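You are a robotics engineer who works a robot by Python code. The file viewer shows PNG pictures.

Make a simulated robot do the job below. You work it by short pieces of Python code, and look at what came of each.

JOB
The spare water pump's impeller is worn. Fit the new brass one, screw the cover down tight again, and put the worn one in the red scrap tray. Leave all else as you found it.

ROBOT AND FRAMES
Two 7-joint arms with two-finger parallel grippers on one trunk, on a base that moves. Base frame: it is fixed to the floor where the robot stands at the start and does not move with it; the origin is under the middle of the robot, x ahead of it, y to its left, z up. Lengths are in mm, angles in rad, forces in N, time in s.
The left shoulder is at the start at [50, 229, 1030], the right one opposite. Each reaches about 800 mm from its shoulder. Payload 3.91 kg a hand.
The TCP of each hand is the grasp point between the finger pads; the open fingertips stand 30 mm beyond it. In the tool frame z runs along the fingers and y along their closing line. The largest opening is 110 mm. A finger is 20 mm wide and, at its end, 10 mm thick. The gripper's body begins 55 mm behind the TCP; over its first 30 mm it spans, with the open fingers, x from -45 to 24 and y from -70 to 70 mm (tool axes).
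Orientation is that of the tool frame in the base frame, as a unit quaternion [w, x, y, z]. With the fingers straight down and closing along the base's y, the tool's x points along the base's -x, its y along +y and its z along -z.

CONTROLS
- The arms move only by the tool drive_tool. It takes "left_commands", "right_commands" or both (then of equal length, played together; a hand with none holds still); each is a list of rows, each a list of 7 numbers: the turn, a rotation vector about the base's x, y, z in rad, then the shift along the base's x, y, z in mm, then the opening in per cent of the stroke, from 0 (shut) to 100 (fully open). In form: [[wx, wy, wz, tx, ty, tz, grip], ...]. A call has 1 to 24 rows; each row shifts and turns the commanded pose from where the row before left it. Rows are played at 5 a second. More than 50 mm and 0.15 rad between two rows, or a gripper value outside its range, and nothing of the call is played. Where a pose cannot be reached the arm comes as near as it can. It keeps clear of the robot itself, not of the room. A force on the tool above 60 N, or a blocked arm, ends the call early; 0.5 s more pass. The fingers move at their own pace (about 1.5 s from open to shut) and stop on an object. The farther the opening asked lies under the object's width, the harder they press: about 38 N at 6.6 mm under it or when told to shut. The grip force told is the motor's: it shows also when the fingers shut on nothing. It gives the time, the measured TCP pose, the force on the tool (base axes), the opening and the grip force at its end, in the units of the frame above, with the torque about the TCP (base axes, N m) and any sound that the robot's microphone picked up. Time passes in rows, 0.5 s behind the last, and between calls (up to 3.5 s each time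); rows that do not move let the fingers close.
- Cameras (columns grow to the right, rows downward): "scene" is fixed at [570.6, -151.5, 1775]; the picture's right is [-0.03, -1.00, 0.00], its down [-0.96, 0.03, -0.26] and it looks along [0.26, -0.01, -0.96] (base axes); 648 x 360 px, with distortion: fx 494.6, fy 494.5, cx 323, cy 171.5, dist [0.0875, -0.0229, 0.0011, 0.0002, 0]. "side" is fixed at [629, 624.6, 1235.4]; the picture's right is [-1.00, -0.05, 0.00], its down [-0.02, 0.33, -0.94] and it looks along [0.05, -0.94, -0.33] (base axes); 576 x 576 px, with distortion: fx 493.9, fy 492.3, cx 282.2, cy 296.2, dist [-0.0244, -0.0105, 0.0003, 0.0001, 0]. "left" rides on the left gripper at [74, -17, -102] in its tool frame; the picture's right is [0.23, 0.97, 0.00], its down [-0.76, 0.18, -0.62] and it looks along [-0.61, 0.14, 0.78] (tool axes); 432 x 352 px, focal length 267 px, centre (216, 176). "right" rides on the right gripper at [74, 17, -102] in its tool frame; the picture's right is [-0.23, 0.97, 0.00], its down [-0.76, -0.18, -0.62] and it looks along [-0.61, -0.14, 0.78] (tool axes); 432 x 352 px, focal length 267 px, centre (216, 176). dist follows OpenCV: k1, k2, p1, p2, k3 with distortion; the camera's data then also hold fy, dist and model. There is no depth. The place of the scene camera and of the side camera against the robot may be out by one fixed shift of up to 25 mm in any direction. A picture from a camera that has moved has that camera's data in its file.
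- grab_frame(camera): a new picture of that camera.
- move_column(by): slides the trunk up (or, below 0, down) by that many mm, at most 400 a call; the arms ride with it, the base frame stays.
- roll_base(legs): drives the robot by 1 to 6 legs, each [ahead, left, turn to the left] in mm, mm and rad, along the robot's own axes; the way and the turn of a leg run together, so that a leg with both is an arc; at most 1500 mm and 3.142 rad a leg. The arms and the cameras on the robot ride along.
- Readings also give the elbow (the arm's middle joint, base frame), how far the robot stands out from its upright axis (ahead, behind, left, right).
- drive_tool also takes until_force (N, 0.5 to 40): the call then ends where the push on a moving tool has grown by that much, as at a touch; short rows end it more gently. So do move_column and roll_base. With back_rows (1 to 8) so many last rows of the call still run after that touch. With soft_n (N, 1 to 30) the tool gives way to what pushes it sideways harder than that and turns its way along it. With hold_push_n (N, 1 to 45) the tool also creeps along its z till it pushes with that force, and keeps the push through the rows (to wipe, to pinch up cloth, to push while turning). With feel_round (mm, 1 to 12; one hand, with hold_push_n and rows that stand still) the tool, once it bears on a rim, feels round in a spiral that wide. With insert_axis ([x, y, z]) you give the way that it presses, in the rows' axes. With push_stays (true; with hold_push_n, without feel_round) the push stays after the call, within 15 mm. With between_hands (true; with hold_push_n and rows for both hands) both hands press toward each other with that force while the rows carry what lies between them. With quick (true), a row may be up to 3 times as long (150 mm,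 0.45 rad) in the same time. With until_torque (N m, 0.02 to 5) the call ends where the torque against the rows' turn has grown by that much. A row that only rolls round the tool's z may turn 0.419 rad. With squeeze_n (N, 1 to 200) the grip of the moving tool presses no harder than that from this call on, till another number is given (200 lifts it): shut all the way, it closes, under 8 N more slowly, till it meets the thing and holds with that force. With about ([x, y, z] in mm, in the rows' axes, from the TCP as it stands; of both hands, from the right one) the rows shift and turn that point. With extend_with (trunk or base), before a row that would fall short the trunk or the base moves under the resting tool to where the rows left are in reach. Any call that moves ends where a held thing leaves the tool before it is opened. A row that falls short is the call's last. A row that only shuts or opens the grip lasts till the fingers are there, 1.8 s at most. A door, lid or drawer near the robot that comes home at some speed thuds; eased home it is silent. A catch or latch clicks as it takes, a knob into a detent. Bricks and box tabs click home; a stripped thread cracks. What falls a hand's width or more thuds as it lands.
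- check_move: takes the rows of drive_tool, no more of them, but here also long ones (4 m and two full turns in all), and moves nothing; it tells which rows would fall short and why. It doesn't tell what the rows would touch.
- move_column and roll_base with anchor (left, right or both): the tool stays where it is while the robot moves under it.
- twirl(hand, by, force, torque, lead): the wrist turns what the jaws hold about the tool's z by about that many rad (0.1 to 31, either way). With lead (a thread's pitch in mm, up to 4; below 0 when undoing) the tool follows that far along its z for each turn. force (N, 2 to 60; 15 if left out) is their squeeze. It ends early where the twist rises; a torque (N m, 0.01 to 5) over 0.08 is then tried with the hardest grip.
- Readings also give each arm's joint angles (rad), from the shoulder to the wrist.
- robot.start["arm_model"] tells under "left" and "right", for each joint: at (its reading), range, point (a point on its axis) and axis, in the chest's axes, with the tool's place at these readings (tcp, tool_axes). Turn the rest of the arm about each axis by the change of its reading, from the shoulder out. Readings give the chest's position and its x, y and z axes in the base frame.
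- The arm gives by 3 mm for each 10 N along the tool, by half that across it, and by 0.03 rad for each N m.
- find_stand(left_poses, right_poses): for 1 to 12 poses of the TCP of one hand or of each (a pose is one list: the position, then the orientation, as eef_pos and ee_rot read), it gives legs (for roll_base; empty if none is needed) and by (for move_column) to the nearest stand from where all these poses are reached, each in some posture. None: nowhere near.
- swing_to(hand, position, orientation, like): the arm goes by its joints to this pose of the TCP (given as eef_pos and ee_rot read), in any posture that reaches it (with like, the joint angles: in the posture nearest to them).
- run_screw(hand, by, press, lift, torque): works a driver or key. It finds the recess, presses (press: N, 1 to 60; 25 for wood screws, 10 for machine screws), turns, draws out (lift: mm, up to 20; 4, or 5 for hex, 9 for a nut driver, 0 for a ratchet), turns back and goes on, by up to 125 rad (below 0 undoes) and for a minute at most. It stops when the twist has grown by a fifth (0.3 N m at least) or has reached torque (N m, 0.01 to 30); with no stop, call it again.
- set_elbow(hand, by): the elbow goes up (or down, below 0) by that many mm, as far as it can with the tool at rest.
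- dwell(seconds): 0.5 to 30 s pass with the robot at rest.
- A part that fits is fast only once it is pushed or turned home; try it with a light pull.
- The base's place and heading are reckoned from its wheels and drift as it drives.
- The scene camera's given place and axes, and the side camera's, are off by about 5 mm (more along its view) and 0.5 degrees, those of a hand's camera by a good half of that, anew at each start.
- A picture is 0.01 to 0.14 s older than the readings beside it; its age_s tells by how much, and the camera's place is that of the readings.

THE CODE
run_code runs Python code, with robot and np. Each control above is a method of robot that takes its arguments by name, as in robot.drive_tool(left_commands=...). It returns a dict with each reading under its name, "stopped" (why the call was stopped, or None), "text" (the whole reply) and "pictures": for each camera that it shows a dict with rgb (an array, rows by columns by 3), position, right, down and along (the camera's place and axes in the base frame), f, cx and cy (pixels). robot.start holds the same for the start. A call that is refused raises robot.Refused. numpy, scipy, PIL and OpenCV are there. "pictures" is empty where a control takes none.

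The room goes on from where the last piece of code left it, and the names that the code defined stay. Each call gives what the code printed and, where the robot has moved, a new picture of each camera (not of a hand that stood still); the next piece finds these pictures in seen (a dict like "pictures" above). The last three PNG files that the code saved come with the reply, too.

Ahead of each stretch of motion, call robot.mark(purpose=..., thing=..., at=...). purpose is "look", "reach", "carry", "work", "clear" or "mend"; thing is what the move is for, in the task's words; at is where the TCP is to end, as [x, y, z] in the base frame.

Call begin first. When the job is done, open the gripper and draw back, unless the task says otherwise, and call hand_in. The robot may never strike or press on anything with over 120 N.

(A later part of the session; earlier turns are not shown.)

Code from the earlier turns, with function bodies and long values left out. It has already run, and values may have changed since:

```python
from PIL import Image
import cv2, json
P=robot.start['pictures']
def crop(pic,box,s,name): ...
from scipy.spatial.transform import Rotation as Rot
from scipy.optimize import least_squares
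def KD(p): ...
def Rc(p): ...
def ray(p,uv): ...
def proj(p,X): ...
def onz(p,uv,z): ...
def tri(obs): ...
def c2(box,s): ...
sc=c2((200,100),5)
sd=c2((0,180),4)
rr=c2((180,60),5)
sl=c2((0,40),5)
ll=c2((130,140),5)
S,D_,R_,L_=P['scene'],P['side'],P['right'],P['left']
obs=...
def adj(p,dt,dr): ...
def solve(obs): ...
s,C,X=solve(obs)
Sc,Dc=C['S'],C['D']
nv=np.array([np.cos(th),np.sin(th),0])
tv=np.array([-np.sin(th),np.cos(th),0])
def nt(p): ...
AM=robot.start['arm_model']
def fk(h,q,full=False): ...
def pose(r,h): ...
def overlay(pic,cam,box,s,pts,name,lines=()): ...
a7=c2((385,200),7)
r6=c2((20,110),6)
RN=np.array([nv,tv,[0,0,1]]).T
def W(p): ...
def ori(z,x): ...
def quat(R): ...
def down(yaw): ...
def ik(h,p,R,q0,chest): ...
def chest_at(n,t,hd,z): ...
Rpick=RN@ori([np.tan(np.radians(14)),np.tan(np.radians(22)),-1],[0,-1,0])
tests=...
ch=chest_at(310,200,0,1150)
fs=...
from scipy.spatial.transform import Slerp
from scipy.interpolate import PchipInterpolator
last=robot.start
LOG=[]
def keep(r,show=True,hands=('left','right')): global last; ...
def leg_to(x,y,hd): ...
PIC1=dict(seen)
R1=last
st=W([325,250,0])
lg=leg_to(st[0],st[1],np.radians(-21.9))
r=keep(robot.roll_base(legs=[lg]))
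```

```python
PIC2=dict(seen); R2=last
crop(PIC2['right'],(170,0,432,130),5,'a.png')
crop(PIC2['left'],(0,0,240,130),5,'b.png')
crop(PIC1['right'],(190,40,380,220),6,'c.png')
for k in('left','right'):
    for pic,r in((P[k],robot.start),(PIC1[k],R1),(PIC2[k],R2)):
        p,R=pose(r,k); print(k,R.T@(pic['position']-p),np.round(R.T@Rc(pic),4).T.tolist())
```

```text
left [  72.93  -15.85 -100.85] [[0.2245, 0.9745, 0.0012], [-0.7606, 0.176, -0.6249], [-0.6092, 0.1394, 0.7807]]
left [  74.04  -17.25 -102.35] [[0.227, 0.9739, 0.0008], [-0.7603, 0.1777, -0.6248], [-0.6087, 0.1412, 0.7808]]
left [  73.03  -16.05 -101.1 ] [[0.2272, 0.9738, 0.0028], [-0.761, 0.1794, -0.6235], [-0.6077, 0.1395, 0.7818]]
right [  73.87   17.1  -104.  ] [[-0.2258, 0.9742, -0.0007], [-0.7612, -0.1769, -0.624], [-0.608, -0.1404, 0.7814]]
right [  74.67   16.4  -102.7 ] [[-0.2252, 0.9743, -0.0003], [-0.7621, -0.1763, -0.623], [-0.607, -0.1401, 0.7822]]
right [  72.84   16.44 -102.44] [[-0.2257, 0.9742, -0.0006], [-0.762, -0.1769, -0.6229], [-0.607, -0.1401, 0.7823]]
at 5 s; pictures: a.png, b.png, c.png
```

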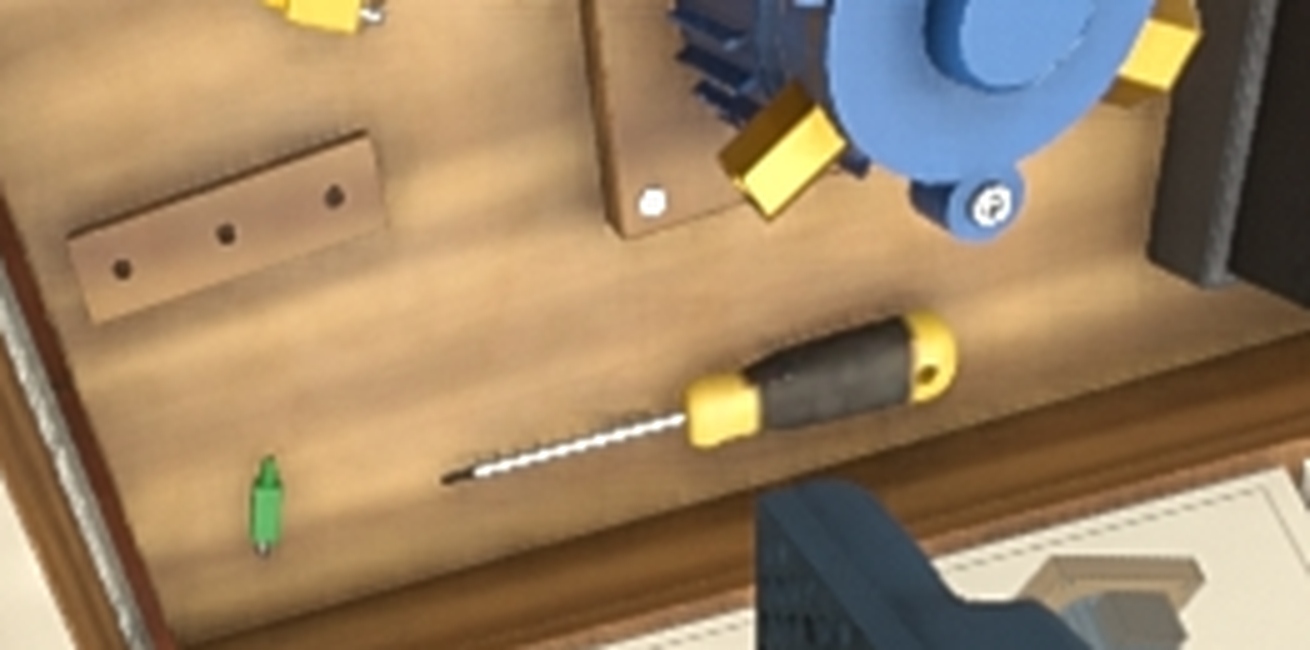

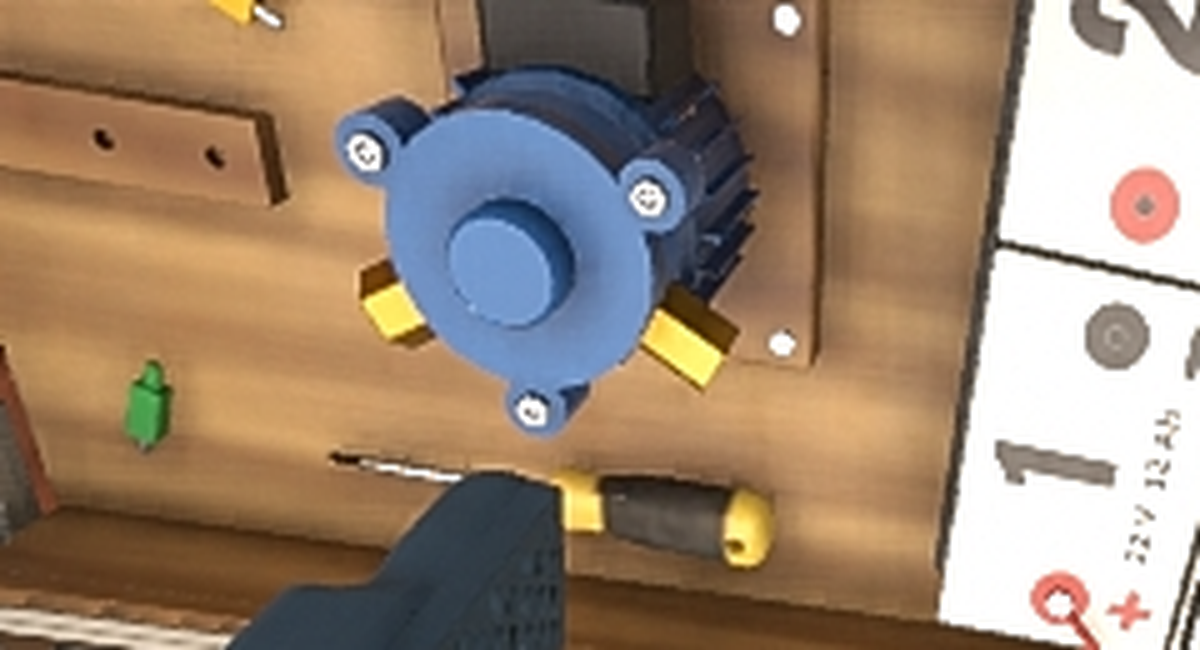

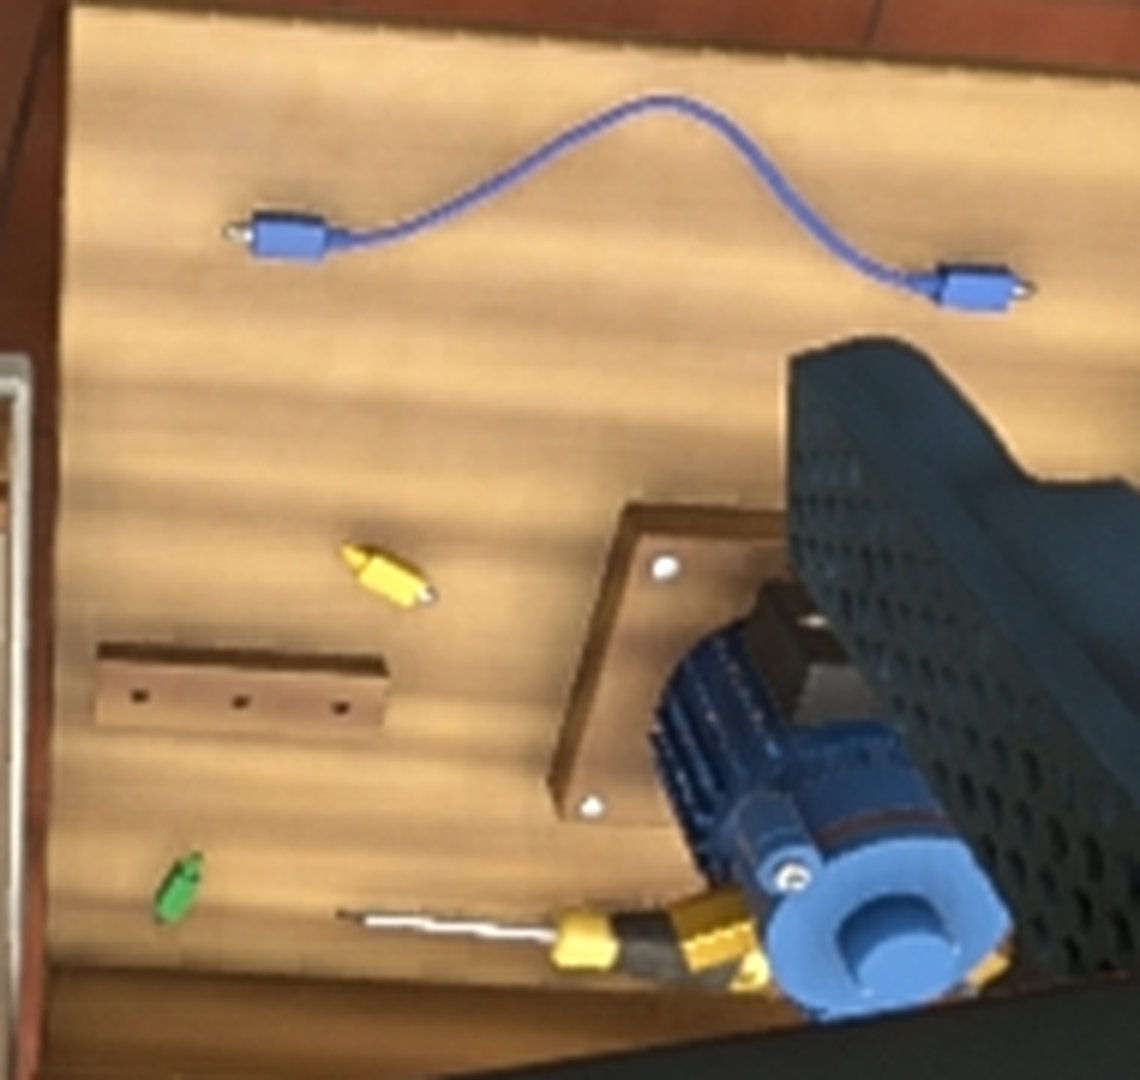

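```python
for k in('left','right'):
    for pic,r in((P[k],robot.start),(PIC1[k],R1),(PIC2[k],R2)):
        T,O=fk(k,r[k+'_joint angles']); cR=np.array(r['chest axes']).T
        print(k,pic['position'],r[k+'_eef_pos'],cR@T+r['chest position'])
VIEWS={'S':(S,'scene',0),'D':(D_,'side',0),'R':(R_,'right',0),'L':(L_,'left',0),'R1':(PIC1['right'],'right',0),'R2':(PIC2['right'],'right',1),'L2':(PIC2['left'],'left',1)}
OBS={k:dict(v) for k,v in obs.items()}
def add(view,f,**kw):
    for k,uv in kw.items(): OBS.setdefault(k,{})[view]=f(*uv)
add('R2',c2((170,0),5),h1=(335,196),h2=(226,234),h3=(122,269),boltFR=(652,202),scrA=(991,205),tip=(442,481),collar=(686,418),ghole=(928,373),gplug=(263,553))
add('L2',c2((0,0),5),h1=(215,156),h2=(104,139),scrC=(365,153),scrB=(648,198),scrA=(532,410),knob=(503,271),boltNL=(786,19),boltFL=(782,343),tip=(330,457),ghole=(736,547),gplug=(146,449),**{'bat1-':(1117,336),'bat2+':(1144,205)})
add('R1',c2((190,40),6),h1=(341,708),h2=(240,702),h3=(140,696),boltNR=(665,567),boltFR=(592,805),scrC=(791,877),tip=(337,915),collar=(555,937))
add('S',c2((255,100),10),tip=(1058,448),collar=(612,322),ghole=(224,175))
add('S',sl,**{'bat2+':(856,644)}); add('S',sc,gplug=(990,255)); add('D',sd,boltFL=(567,1025))
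from scipy.sparse import lil_matrix
CUR=1
def bundle(verbose=True,thr=0.7):
    global CAM,PT,MOUNT,EP
    names=[n for n in OBS if len(OBS[n])>1]; vs=list(VIEWS); hv=[v for v in vs if VIEWS[v][1] in('left','right')]
    eps=sorted({VIEWS[v][2] for v in vs}-{CUR}); types=['scene','side','left','right']
    o_ep=27; o_v=o_ep+3*len(eps); o_p=o_v+6*len(hv)
    def camof(x,v):
        pic,ty,ep=VIEWS[v]; e=x[3+6*types.index(ty):9+6*types.index(ty)]; R=Rc(pic); p=np.array(pic['position'],float)
        if ty in('left','right'):
            n=x[o_v+6*hv.index(v):o_v+6*hv.index(v)+6]; p=p+R@e[:3]+n[:3]; R=Rot.from_rotvec(n[3:]*1e-3).as_matrix()@R@Rot.from_rotvec(e[3:]*1e-3).as_matrix()
        else: p=p+e[:3]+x[:3]; R=Rot.from_rotvec(e[3:]*1e-3).as_matrix()@R
        if ep!=CUR:
            d=x[o_ep+3*eps.index(ep):o_ep+3*eps.index(ep)+3]; Q=Rot.from_euler('z',d[2]*1e-3).as_matrix(); c=np.array([800,-75,0.])
            p=Q@(p-c)+c+[d[0],d[1],0]; R=Q@R
        q=dict(pic); q['position']=p; q['right'],q['down'],q['along']=R.T; return q
    byv={v:[(i,OBS[n][v]) for i,n in enumerate(names) if v in OBS[n]] for v in vs}
    def res(x):
        r=[x[:3]/15]
        for i,ty in enumerate(types):
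            e=x[3+6*i:9+6*i]; k=1 if i<2 else .55; r+=[e[:3]/(3.5*k),e[3:]/(6*k)]
        r.append(x[o_ep:o_v]/20); r.append(x[o_v:o_p]/np.tile([.3,.3,.3,.7,.7,.7],len(hv)))
        Xp=x[o_p:].reshape(-1,3)
        for v in vs:
            if byv[v]:
                r.append(((np.atleast_2d(proj(camof(x,v),Xp[[i for i,_ in byv[v]]]))-np.array([u for _,u in byv[v]]))/0.35).ravel())
        return np.concatenate(r)
    x0=np.zeros(o_p); x0[:3]=[-8,-16,0]
    X0=[tri([(camof(x0,v),uv) for v,uv in OBS[n].items()])[0] for n in names]
    s=least_squares(res,np.r_[x0,np.ravel(X0)],loss='soft_l1',f_scale=2)
    CAM={v:camof(s.x,v) for v in vs}; PT=dict(zip(names,s.x[o_p:].reshape(-1,3)))
    MOUNT={ty:s.x[3+6*i:9+6*i] for i,ty in enumerate(types)}; EP=s.x[o_ep:o_v]
    cov=np.linalg.inv(s.jac.T@s.jac); sg=np.sqrt(np.diag(cov))
    print('epochs',EP,'mount L',MOUNT['left'],'R',MOUNT['right'],'sig',sg[21:27])
    for i,n in enumerate(names):
        bad={v:np.round(proj(CAM[v],PT[n])-uv,1).tolist() for v,uv in OBS[n].items() if np.linalg.norm(proj(CAM[v],PT[n])-uv)>thr}
        if verbose is True or (verbose and n in verbose) or bad: print(n,nt(PT[n]),sg[o_p+3*i:o_p+3*i+3],bad)
def hc(pic,h):
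    e=MOUNT[h]; R=Rc(pic); q=dict(pic); q['position']=np.array(pic['position'])+R@e[:3]; q['right'],q['down'],q['along']=(R@Rot.from_rotvec(e[3:]*1e-3).as_matrix()).T; return q
bundle()
```

```text
left [ 329.5   90.2 1215.9] [402.2, 106.2, 1114.9] [ 402.85  106.92 1113.25]
left [ 329.2   89.8 1344.9] [403.0, 107.2, 1242.4] [ 403.29  107.74 1242.3 ]
left [ 724.5  112.7 1345. ] [798.4, 101.3, 1243.9] [ 799.65  100.   1243.95]
right [ 391.9 -227.8 1175.1] [465.7, -245.2, 1071.1] [ 465.45 -245.84 1071.61]
right [ 391.5 -228.  1303. ] [466.1, -244.7, 1200.3] [ 466.44 -244.65 1201.26]
right [ 667.4 -208.2 1304.4] [729.3, -250.3, 1202.1] [ 730.04 -250.72 1201.77]
epochs [4.83 1.   4.14] mount L [-0.15  1.53 -1.22 -1.49  0.98 -0.15] R [ 0.21 -1.46  1.24 -3.04 -0.32 -2.71] sig [1.65 1.71 1.62 2.56 2.48 2.35]
scrA [838.44 163.81 910.14] [1.88 1.73 2.44] {}
scrB [768.38 204.26 910.35] [1.81 1.76 2.39] {}
scrC [768.53 123.08 910.61] [1.8  1.75 2.43] {}
knob [791.27 163.76 924.55] [1.82 1.77 2.4 ] {}
boltNL [734.1  220.76 774.98] [1.9  1.87 2.83] {}
boltNR [734.29 106.06 773.88] [1.9  1.86 2.92] {}
boltFR [849.08 106.05 774.17] [2.1  1.92 3.31] {}
h1 [816.06  -3.   759.32] [2.   2.04 3.26] {}
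h2 [816.43 -44.85 758.99] [2.   2.15 3.28] {}
h3 [816.3  -86.3  759.12] [2.03 2.27 3.39] {}
yplug [766.14  25.77 749.72] [1.97 2.   3.18] {}
blue [629.97 213.48 749.97] [1.95 2.   3.01] {}
yend [598.2  456.04 746.23] [2.24 2.54 3.73] {}
bat2- [654.58 360.36 840.78] [1.94 2.01 2.51] {}
bat1- [805.82 353.08 841.81] [1.98 1.93 2.6 ] {}
bat2c [633.03 313.46 837.92] [2.01 2.03 2.92] {}
imp [685.91 582.8  737.5 ] [2.52 3.04 3.94] {}
blue2 [629.16 -67.69 751.49] [2.14 2.12 4.15] {}
tip [939.44  12.79 749.27] [2.29 2.19 3.65] {}
collar [939.18 113.49 757.31] [2.63 2.03 4.28] {}
ghole [942.87 201.12 774.63] [2.43 1.93 3.62] {}
gplug [947.75 -69.19 749.46] [2.33 2.5  4.01] {}
boltFL [849.04 220.62 773.82] [2.08 2.09 3.07] {}
bat2+ [761.57 355.17 840.8 ] [2.06 1.99 4.26] {}
at 5 s; pictures: none, as the robot has not moved
```

```python
def L_t(n,z,t0=-100,t1=330): return [W([n,t,z]) for t in np.linspace(t0,t1,12)]
lines=[L_t(985,744),L_t(985,836),L_t(975,836)]
overlay(S,CAM['S'],(280,85,440,150),8,[],'a.png',lines)
overlay(D_,CAM['D'],(60,290,220,430),8,[],'b.png',lines)
overlay(PIC2['right'],CAM['R2'],(190,50,400,170),6,[],'c.png',lines)
```

```text
at 5 s; pictures: a.png, b.png, c.png
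```

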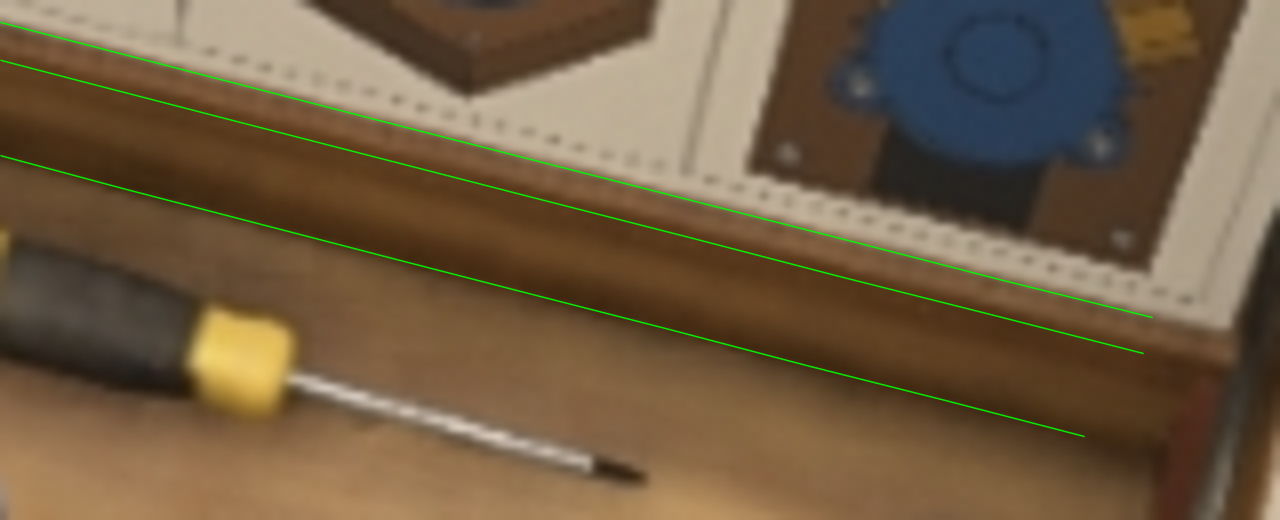

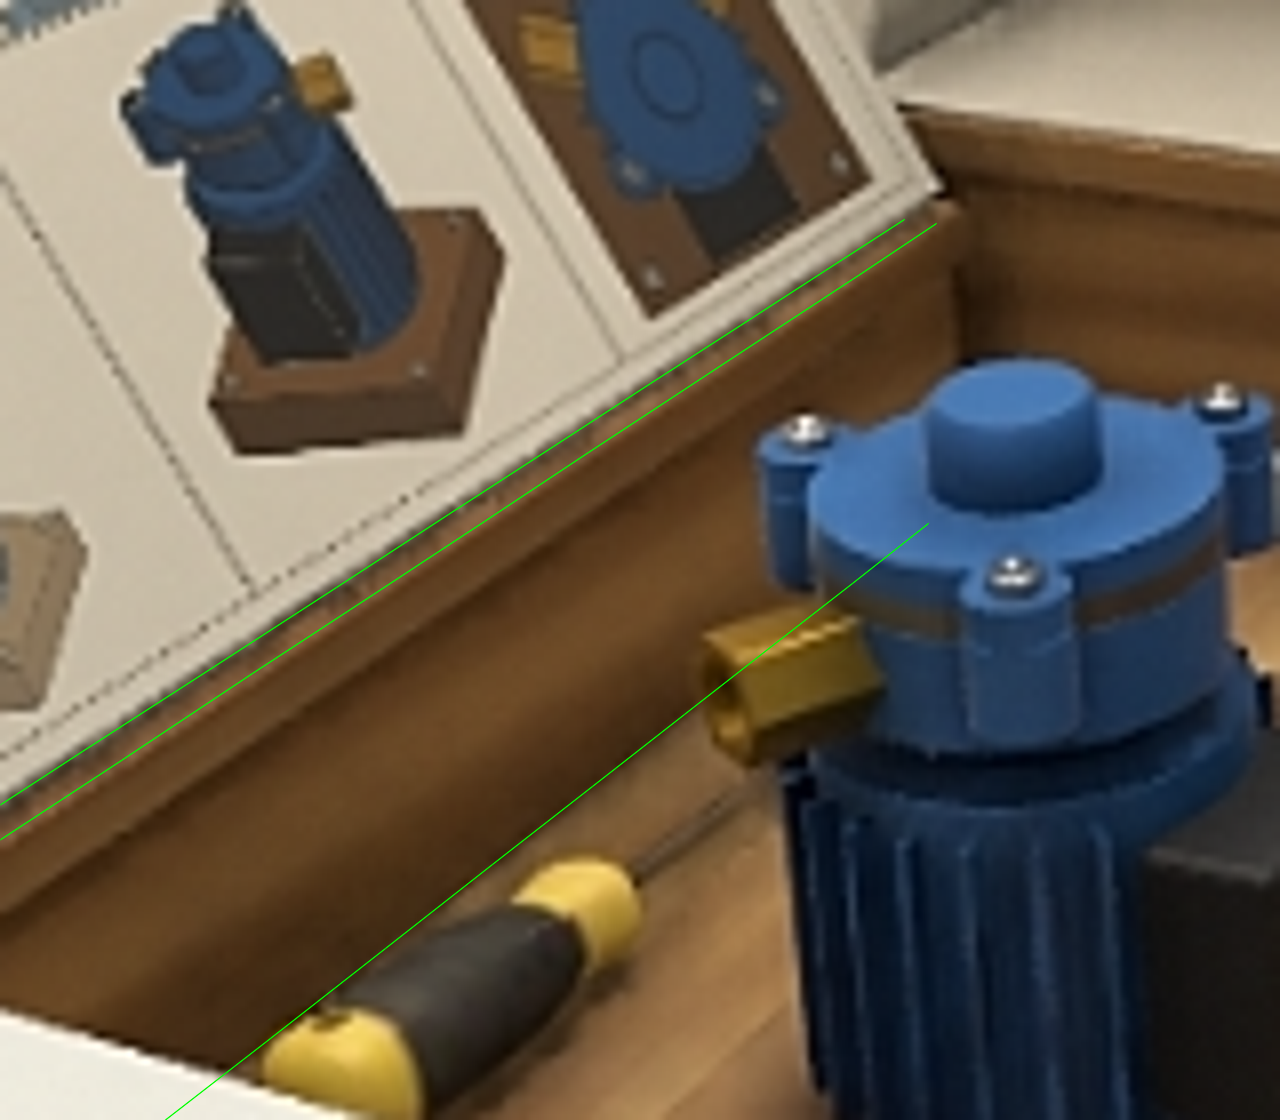

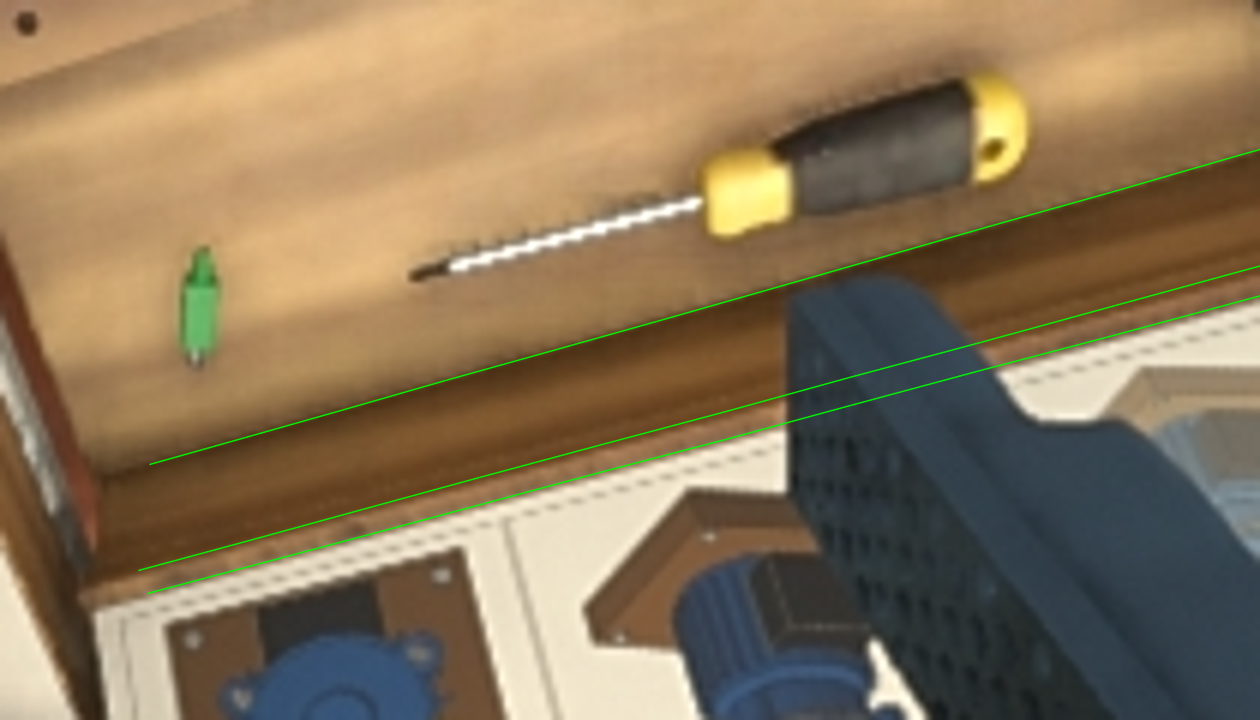

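```python
# tool pose from the hand camera's pose (less noisy than the TCP reading)
def _cam2tool(h):
    s=1 if h=='right' else -1
    al=np.array([-74.,-17*s,95.2]);al/=np.linalg.norm(al); ri=np.array([-17.*s,74,0]);ri/=np.linalg.norm(ri)
    return np.array([ri,np.cross(al,ri),al]).T,np.array([74.,17*s,-102])
print(_cam2tool('right')[0].T.round(4).tolist())
def tcp(h,pic=None):
    pic=pic or robot.grab_frame(camera=h)['pictures'][h]
    M,o=_cam2tool(h); R=Rc(pic)@M.T; return np.array(pic['position'])-R@o,R
GRIP={'left':100.,'right':100.}
def pct(mm): return float(np.clip(mm/110*100,0,100))
def path(p0,R0,wps,v=40,w=0.13,n=None,ramp=2):
    Ps=[np.array(p0,float)]+[np.array(p,float) for p,_ in wps]; Rs=Rot.from_matrix([R0]+[R for _,R in wps])
    c=[max(np.linalg.norm(Ps[i+1]-Ps[i])/v,(Rs[i+1]*Rs[i].inv()).magnitude()/w,1e-3) for i in range(len(wps))]
    s=np.r_[0,np.cumsum(c)]
    N=n or int(np.ceil(s[-1]+ramp))
    k=np.arange(N)+.5; sp=np.minimum(1,np.minimum(k,N-k)/max(ramp,1e-6)); u=np.clip(np.r_[0,np.cumsum(sp)]/sp.sum()*s[-1],0,s[-1])
    pp=PchipInterpolator(s,np.array(Ps))(u); rr_=Slerp(s,Rs)(u)
    return [list((rr_[i+1]*rr_[i].inv()).as_rotvec())+list(pp[i+1]-pp[i]) for i in range(N)]
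def mk(h,wps,grip=None,gat=0,start=None,**kw):
    p0,R0=start or tcp(h); rows=path(p0,R0,wps,**kw); g=GRIP[h] if grip is None else grip
    return [[float(a) for a in r]+[float(g if i>=gat else GRIP[h])] for i,r in enumerate(rows)]
def still(h,n=1,grip=None): return [[0.]*6+[float(GRIP[h] if grip is None else grip)] for _ in range(n)]
def drive(left=None,right=None,show=True,**kw):
    a={}
    if left and right:
        n=max(len(left),len(right)); left=left+[[0.]*6+[left[-1][6]]]*(n-len(left)); right=right+[[0.]*6+[right[-1][6]]]*(n-len(right))
    if left: a['left_commands']=left
    if right: a['right_commands']=right
    r=robot.drive_tool(**a,**kw)
    if left: GRIP['left']=left[-1][6]
    if right: GRIP['right']=right[-1][6]
    return keep(r,show,[h for h,x in(('left',left),('right',right)) if x])
def chest(): return np.array(last['chest position']),np.array(last['chest axes']).T
for h in('left','right'):
    p,R=tcp(h); p2,R2_=pose(last,h); print(p-p2,Rot.from_matrix(R@R2_.T).as_rotvec()*1e3)
ph,la=np.radians(11),np.radians(9)
Rpick=RN@Rot.from_euler('y',-ph).as_matrix()@Rot.from_euler('x',la).as_matrix()@ori([0,0,-1],[0,1,0]); print(RN.T@Rpick)
G=W([939.3,125,757.5]); pre=G-Rpick[:,2]*(24+60)
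rows=mk('right',[(G-Rpick[:,2]*210+W([0,-10,0]),Rpick),(pre,Rpick)],grip=pct(40)); print(len(rows),nt(pre))
print(robot.check_move(right_commands=rows)['text'])
print(ik('right',G-Rpick[:,2]*24,Rpick,np.array(last['right_joint angles']),chest()))
```

```text
[[-0.2239, 0.9746, 0.0], [-0.762, -0.175, -0.6235], [-0.6077, -0.1396, 0.7818]]
[ 1.25  0.51 -0.9 ] [-2.77  0.45  3.42]
[ 0.77 -0.96  0.38] [ 0.95  0.27 -1.85]
[[-0.03  0.98  0.19]
 [ 0.99 -0.    0.16]
 [ 0.15  0.19 -0.97]]
17 [923.47 111.86 838.94]
every row is in reach
(array([ 1.24,  0.19, -1.62,  0.79, -1.69,  1.02, -1.05]), np.float64(0.0008671926702838556), array([ 605.81, -226.94, 1058.05]))
at 5 s; pictures: scene, side
```

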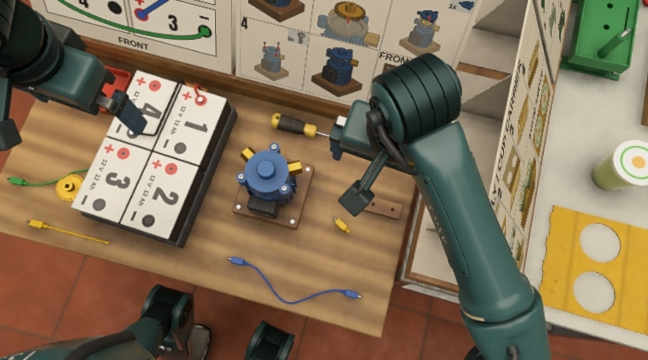

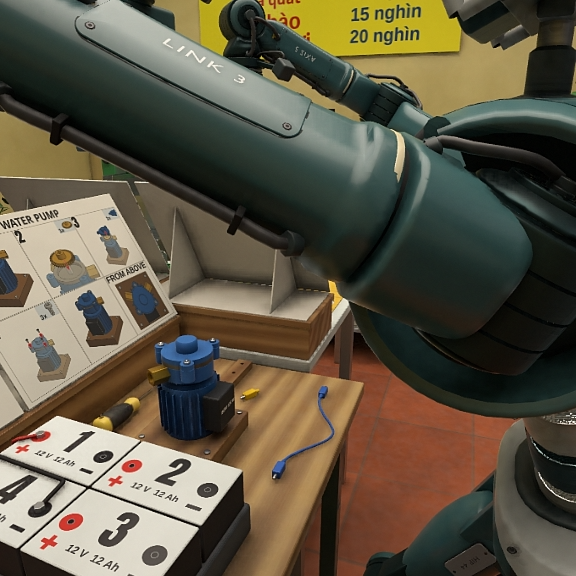

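```python
robot.mark(purpose='reach',thing='screwdriver',at=(G-Rpick[:,2]*24).tolist())
r=drive(right=rows)
p,R=tcp('right',r['pictures']['right']); print(nt(p),nt(pre),Rot.from_matrix(R@Rpick.T).as_rotvec()*1e3)
PIC3=dict(r['pictures'])
c=hc(PIC3['right'],'right')
overlay(PIC3['right'],c,(100,0,340,220),5,[PT['tip'],PT['collar'],G],'a.png')
```

```text
t 8.7 stopped: None
  right nt [924.11 112.5  839.  ] z [0.186, 0.151, -0.971] x [-0.03, 0.988, 0.148] F [-0.1, 0.0, -0.2] T [-0.02, 0.01, -0.04] open 40.2 0.0 elb [ 650.  -73. 1113.] q [ 1.44  0.3  -1.8   1.04 -1.54  1.03 -0.92]
  | right joints allow a turn about the tool's z of: [3.84, -1.92]
Traceback (most recent call last):
  File "code16", line 4, in <module>
    p,R=tcp('right',r['pictures']['right']); print(nt(p),nt(pre),Rot.from_matrix(R@Rpick.T).as_rotvec()*1e3)
                    ~~~~~~~~~~~~~^^^^^^^^^
KeyError: 'right'
at 9 s; pictures: scene, right, side
```

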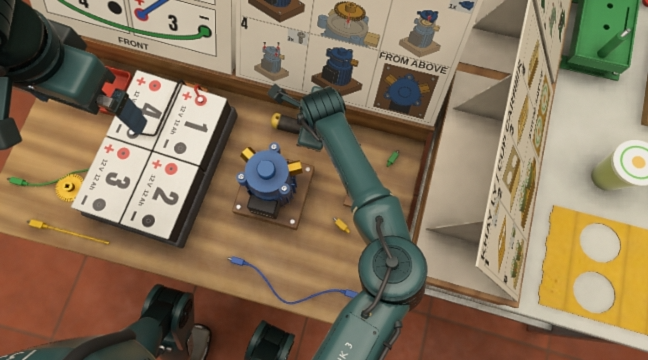

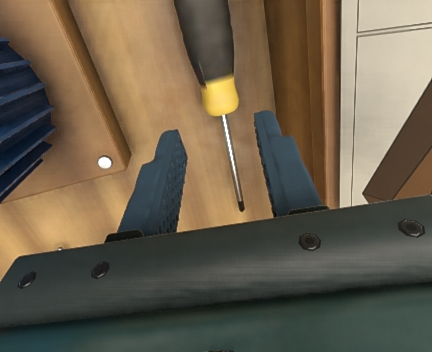

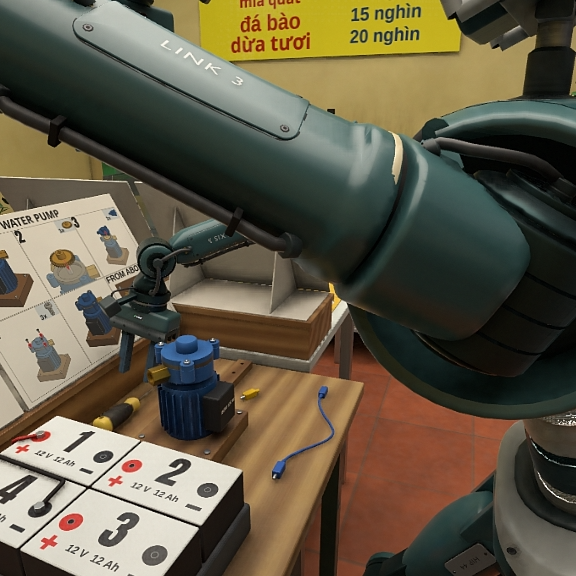

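```python
def snap(*cams): return {c:robot.grab_frame(camera=c)['pictures'][c] for c in cams}
PIC3=dict(seen)
p,R=tcp('right',PIC3['right']); print(nt(p),nt(pre),Rot.from_matrix(R@Rpick.T).as_rotvec()*1e3)
c=hc(PIC3['right'],'right')
lines=[[p+R@np.array(v) for v in[(10,y,-30),(10,y,30),(-10,y,30),(-10,y,-30)]] for y in(20,-20)]
overlay(PIC3['right'],c,(90,0,340,220),5,[PT['tip'],PT['collar'],G,PT['boltFR']],'a.png',lines)
```

```text
[922.56 113.05 840.  ] [923.47 111.86 838.94] [-4.41  4.04 -1.56]
at 9 s; pictures: a.png
```

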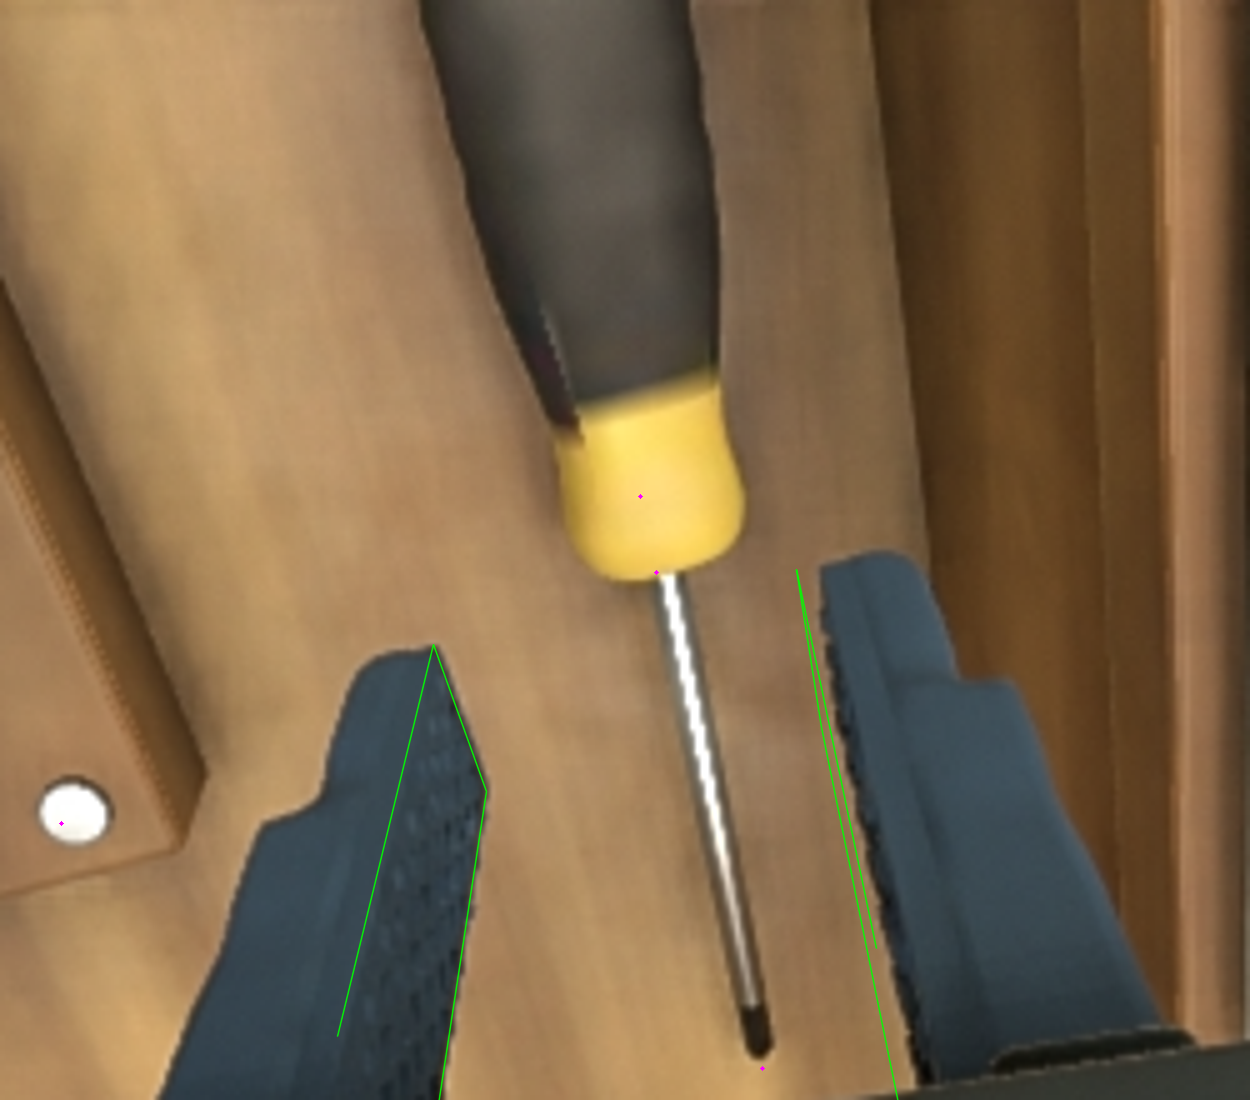

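```python
def est(h,r=None,pic=None):
    r=r or last; pic=pic or robot.grab_frame(camera=h)['pictures'][h]
    p1,Ra=tcp(h,pic); p2,Rb=pose(r,h)
    T,O=fk(h,r[h+'_joint angles']); cR=np.array(r['chest axes']).T; p3=cR@T+r['chest position']; Rf=cR@O
    u,s_,vt=np.linalg.svd(Ra*.4+Rb*.3+Rf*.3); return p1*.4+p2*.4+p3*.2,u@vt
def camT(h,p,R,e=None):
    M,o=_cam2tool(h); e=MOUNT[h] if e is None else e
    Rm=R@M; q={'f':266.6,'cx':216.,'cy':176.,'position':p+R@o+Rm@e[:3]}
    q['right'],q['down'],q['along']=(Rm@Rot.from_rotvec(e[3:]*1e-3).as_matrix()).T; return q
def view(name,h,r=None,pic=None,ep=None):
    pic=pic or seen[h]; p,R=est(h,r,pic); c=camT(h,p,R,np.zeros(6)); c['rgb']=pic['rgb']; c['tool']=(p,R); VIEWS[name]=(c,h,CUR if ep is None else ep)
view('R','right',robot.start,R_,0);view('L','left',robot.start,L_,0);view('R1','right',R1,PIC1['right'],0);view('R2','right',R2,PIC2['right']);view('L2','left',R2,PIC2['left']);view('R3','right',last,PIC3['right'])
for h,r_,pic in[('right',robot.start,R_),('right',R1,PIC1['right']),('right',R2,PIC2['right']),('right',last,PIC3['right']),('left',robot.start,L_),('left',R1,PIC1['left']),('left',R2,PIC2['left'])]:
    p,R=est(h,r_,pic); p1,Ra=tcp(h,pic); p2,Rb=pose(r_,h); print(h,R.T@(p1-p2),R.T@Rot.from_matrix(Ra@Rb.T).as_rotvec()*1e3)
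def mosaic(items,name,s=16,hw=10,cols=4):
    tiles=[]
    for pic,uv in items:
        u,v=int(round(uv[0])),int(round(uv[1]))
        im=np.array(Image.fromarray(pic['rgb']).crop((u-hw,v-hw,u+hw+1,v+hw+1)).resize(((2*hw+1)*s,)*2,Image.BICUBIC))
        c=(int((uv[0]-u+hw+.5)*s),int((uv[1]-v+hw+.5)*s)); cv2.drawMarker(im,c,(255,0,255),cv2.MARKER_CROSS,14,1); tiles.append(im)
    while len(tiles)%cols: tiles.append(tiles[0]*0)
    Image.fromarray(np.vstack([np.hstack(tiles[i:i+cols]) for i in range(0,len(tiles),cols)])).save(name)
c3=c2((90,0),5); l3=c2((0,0),3)
FING=[('right',110,(1,-1),r6(596,187)),('right',110,(-1,-1),r6(678,343)),('right',110,(1,1),rr(708,201)),('right',110,(-1,1),rr(707,360)),
('right',40.1,(1,-1),c3(434,646)),('right',40.1,(-1,-1),c3(487,791)),('right',40.1,(1,1),c3(821,568)),
('left',110,(1,-1),l3(338,293)),('left',110,(-1,-1),l3(338,386)),('left',110,(1,1),ll(901,5)),('left',110,(-1,1),ll(835,128))]
src=[R_]*4+[PIC3['right']]*3+[L_]*4
mosaic([(p_,f[3]) for p_,f in zip(src,FING)],'a.png',s=20,hw=7)
```

```text
right [-0.17  0.01 -2.04] [-0.55 -0.71  2.  ]
right [ 0.75 -0.65 -0.65] [-0.45  0.62  1.34]
right [-1.07 -0.61 -0.38] [-0.79  0.6   1.85]
right [ 0.74 -1.33 -1.17] [ 0.26 -0.49  2.47]
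left [-1.26  1.11  1.01] [ 0.79 -1.99 -0.64]
left [-0.09 -0.06 -0.48] [ 0.44 -1.81 -3.14]
left [-0.98  0.93  0.9 ] [ 2.74 -0.58 -3.42]
at 9 s; pictures: a.png
```

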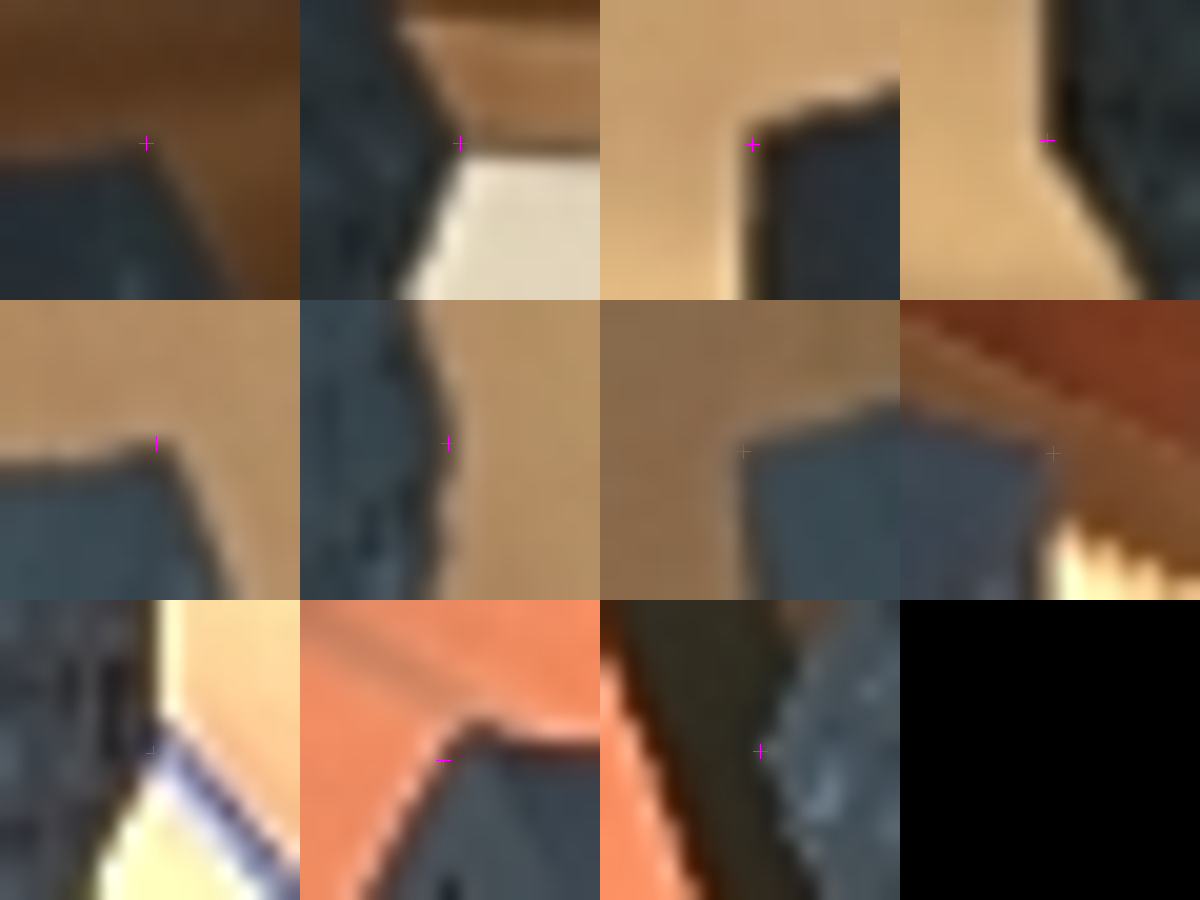

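```python
def _cam2tool(h):
    s=1 if h=='right' else -1
    al=np.array([-0.6078,-0.1407*s,0.7815]);al/=np.linalg.norm(al); ri=np.array([-0.1407*s,0.6078,0]);ri/=np.linalg.norm(ri)
    return np.array([ri,np.cross(al,ri),al]).T,np.array([73.8,16.7*s,-102.3])
view('R','right',robot.start,R_,0);view('L','left',robot.start,L_,0);view('R1','right',R1,PIC1['right'],0);view('R2','right',R2,PIC2['right']);view('L2','left',R2,PIC2['left']);view('R3','right',last,PIC3['right'])
FING[2]=('right',110,(1,1),np.array(FING[2][3])+[-.2,-.5]); FING[9]=('left',110,(1,1),np.array(FING[9][3])+[1.2,-1.9]); FING[8]=('left',110,(-1,-1),np.array(FING[8][3])+[.3,.2])
TOOLOBS=[]  # (hand, point in tool frame, uv, sigma)
def bundle(verbose=True,thr=0.8):
    global CAM,PT,MOUNT,EP,FG
    names=[n for n in OBS if len(OBS[n])>1]; vs=list(VIEWS); hv=[v for v in vs if VIEWS[v][1] in('left','right')]
    eps=sorted({VIEWS[v][2] for v in vs}-{CUR}); types=['scene','side','left','right']
    o_ep=30; o_v=o_ep+3*len(eps); o_p=o_v+6*len(hv)
    def camof(x,v):
        pic,ty,ep=VIEWS[v]; e=x[3+6*types.index(ty):9+6*types.index(ty)]; R=Rc(pic); p=np.array(pic['position'],float)
        if ty in('left','right'):
            n=x[o_v+6*hv.index(v):o_v+6*hv.index(v)+6]; p=p+R@e[:3]+n[:3]; R=Rot.from_rotvec(n[3:]*1e-3).as_matrix()@R@Rot.from_rotvec(e[3:]*1e-3).as_matrix()
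        else: p=p+e[:3]+x[:3]; R=Rot.from_rotvec(e[3:]*1e-3).as_matrix()@R
        if ep!=CUR:
            d=x[o_ep+3*eps.index(ep):o_ep+3*eps.index(ep)+3]; Q=Rot.from_euler('z',d[2]*1e-3).as_matrix(); c=np.array([800,-75,0.])
            p=Q@(p-c)+c+[d[0],d[1],0]; R=Q@R
        q=dict(pic); q['position']=p; q['right'],q['down'],q['along']=R.T; return q
    byv={v:[(i,OBS[n][v]) for i,n in enumerate(names) if v in OBS[n]] for v in vs}
    def fres(x):
        cs={h:camT(h,np.zeros(3),np.eye(3),x[3+6*types.index(h):9+6*types.index(h)]) for h in('left','right')}
        return [proj(cs[h],[sx*(10+x[27]),sy*(op/2+x[28]),30+x[29]])-uv for h,op,(sx,sy),uv in FING]
    def res(x):
        r=[x[:3]/15,x[27:30]/[.7,1.5,.5]]
        for i,ty in enumerate(types):
            e=x[3+6*i:9+6*i]; k=1 if i<2 else .55; r+=[e[:3]/(3.5*k),e[3:]/(6*k)]
        r.append(x[o_ep:o_v]/20); r.append(x[o_v:o_p]/np.tile([.4,.4,.4,.9,.9,.9],len(hv))); r.append(np.ravel(fres(x))/.5)
        Xp=x[o_p:].reshape(-1,3)
        for v in vs:
            if byv[v]:
                r.append(((np.atleast_2d(proj(camof(x,v),Xp[[i for i,_ in byv[v]]]))-np.array([u for _,u in byv[v]]))/0.35).ravel())
        return np.concatenate(r)
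    x0=np.zeros(o_p); x0[:3]=[-8,-16,0]
    X0=[tri([(camof(x0,v),uv) for v,uv in OBS[n].items()])[0] for n in names]
    s=least_squares(res,np.r_[x0,np.ravel(X0)],loss='soft_l1',f_scale=2)
    CAM={v:camof(s.x,v) for v in vs}; PT=dict(zip(names,s.x[o_p:].reshape(-1,3)))
    MOUNT={ty:s.x[3+6*i:9+6*i] for i,ty in enumerate(types)}; EP=s.x[o_ep:o_v]; FG=s.x[27:30]
    cov=np.linalg.inv(s.jac.T@s.jac); sg=np.sqrt(np.diag(cov))
    print('epochs',EP,'mount L',MOUNT['left'],'R',MOUNT['right'],'sigR',sg[21:27],'finger',FG,'fres max',np.abs(fres(s.x)).max().round(2))
    for i,n in enumerate(names):
        bad={v:np.round(proj(CAM[v],PT[n])-uv,1).tolist() for v,uv in OBS[n].items() if np.linalg.norm(proj(CAM[v],PT[n])-uv)>thr}
        if verbose is True or (verbose and n in verbose) or bad: print(n,nt(PT[n]),sg[o_p+3*i:o_p+3*i+3],bad)
add('R3',c3,boltFR=(75,811),tip=(760,1056))
bundle(['scrA','scrB','scrC','knob','tip','collar','ghole','h1','h2','h3','boltFR'])
c=CAM['R3']
# axis of the driver: plane of the shaft in this view met with the planes in the other views
def plane(cam,a,b): o,d1=ray(cam,a);_,d2=ray(cam,b); n=np.cross(d1,d2); return o,n/np.linalg.norm(n)
e8=c2((60,290),8); e6=c2((190,50),6)
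pls=[plane(c,c3(668,575),c3(758,1040)),plane(CAM['D'],e8(640,882),e8(750,797)),plane(CAM['R2'],e6(700,203),e6(415,276)),plane(CAM['S'],c2((280,85),8)(292,379),c2((280,85),8)(645,476))]
for t in(15,113):
    A=np.array([n for o,n in pls]+[tv*100]); b=np.array([o@n for o,n in pls]+[t*100]); x=np.linalg.lstsq(A,b,rcond=None)[0]; print(nt(x),(A@x-b)[:4])
for a,b in(((420,0),(690,0)),((556,435),(720,390)),((565,525),(745,497))):
    print(nt(onz(c,c3(*a),759)),nt(onz(c,c3(*b),759)))
```

```text
epochs [1.21 1.19 2.23] mount L [ 1.05  0.64 -3.08 -1.08  2.32 -0.25] R [-0.51 -1.27 -0.18 -1.83 -1.7  -3.98] sigR [0.34 0.42 0.85 1.73 1.91 1.56] finger [-0.32  1.37  0.11] fres max 0.75
scrA [837.55 163.89 907.55] [0.65 0.57 1.36] {}
scrB [766.84 204.68 907.97] [0.68 0.68 1.45] {}
scrC [767.01 122.78 907.97] [0.68 0.65 1.34] {}
knob [789.95 163.82 922.17] [0.68 0.73 1.45] {}
boltFR [848.74 105.6  769.09] [0.65 0.56 1.4 ] {}
h1 [815.21  -4.58 754.43] [0.83 0.78 1.79] {}
h2 [815.61 -46.87 754.01] [0.83 0.83 1.73] {}
h3 [815.56 -88.78 754.04] [0.93 0.92 1.86] {}
tip [939.96  11.4  743.78] [0.55 0.91 1.67] {}
collar [939.52 113.06 752.43] [1.62 0.82 3.23] {}
ghole [943.14 201.58 770.05] [1.14 0.73 2.5 ] {}
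[940.69  15.   742.42] [-0.33 -0.13 -0.05  0.48]
[942.17 113.   745.16] [-0.23 -0.26  1.06 -0.61]
[925.55 189.83 759.  ] [957.93 183.   759.  ]
[929.07 137.01 759.  ] [952.92 137.25 759.  ]
[927.25 124.6  759.  ] [953.73 121.86 759.  ]
at 9 s; pictures: none, as the robot has not moved
```

```python
def mk(h,wps,grip=None,gat=0,start=None,**kw):
    p0,R0=start or est(h); rows=path(p0,R0,wps,**kw); g=GRIP[h] if grip is None else grip
    return [[float(a) for a in r]+[float(g if i>=gat else GRIP[h])] for i,r in enumerate(rows)]
G=W([940.6,124,752]); tgt=G-Rpick[:,2]*23.5
robot.mark(purpose='reach',thing='screwdriver',at=tgt.tolist())
r=drive(right=mk('right',[(tgt,Rpick)],grip=pct(36),v=12),until_force=6)
print(nt(est('right')[0]),nt(tgt))
s_=snap('right','side'); crop(s_['right'],(100,40,340,220),5,'a.png'); crop(s_['side'],(70,300,230,440),7,'b.png')
```

```text
t 11.8 stopped: None
  right nt [937.21 119.93 775.9 ] z [0.191, 0.161, -0.968] x [-0.033, 0.987, 0.157] F [-1.9, -1.1, 3.3] T [-0.03, 0.09, 0.03] open 36.4 0.1 elb [ 650.  -36. 1070.] q [ 1.3   0.18 -1.78  0.76 -1.52  0.95 -1.08]
  | right joints allow a turn about the tool's z of: [4.014, -1.92]
[937.7  120.08 775.67] [936.17 120.32 774.78]
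at 12 s; pictures: scene, right, side, a.png, b.png
```

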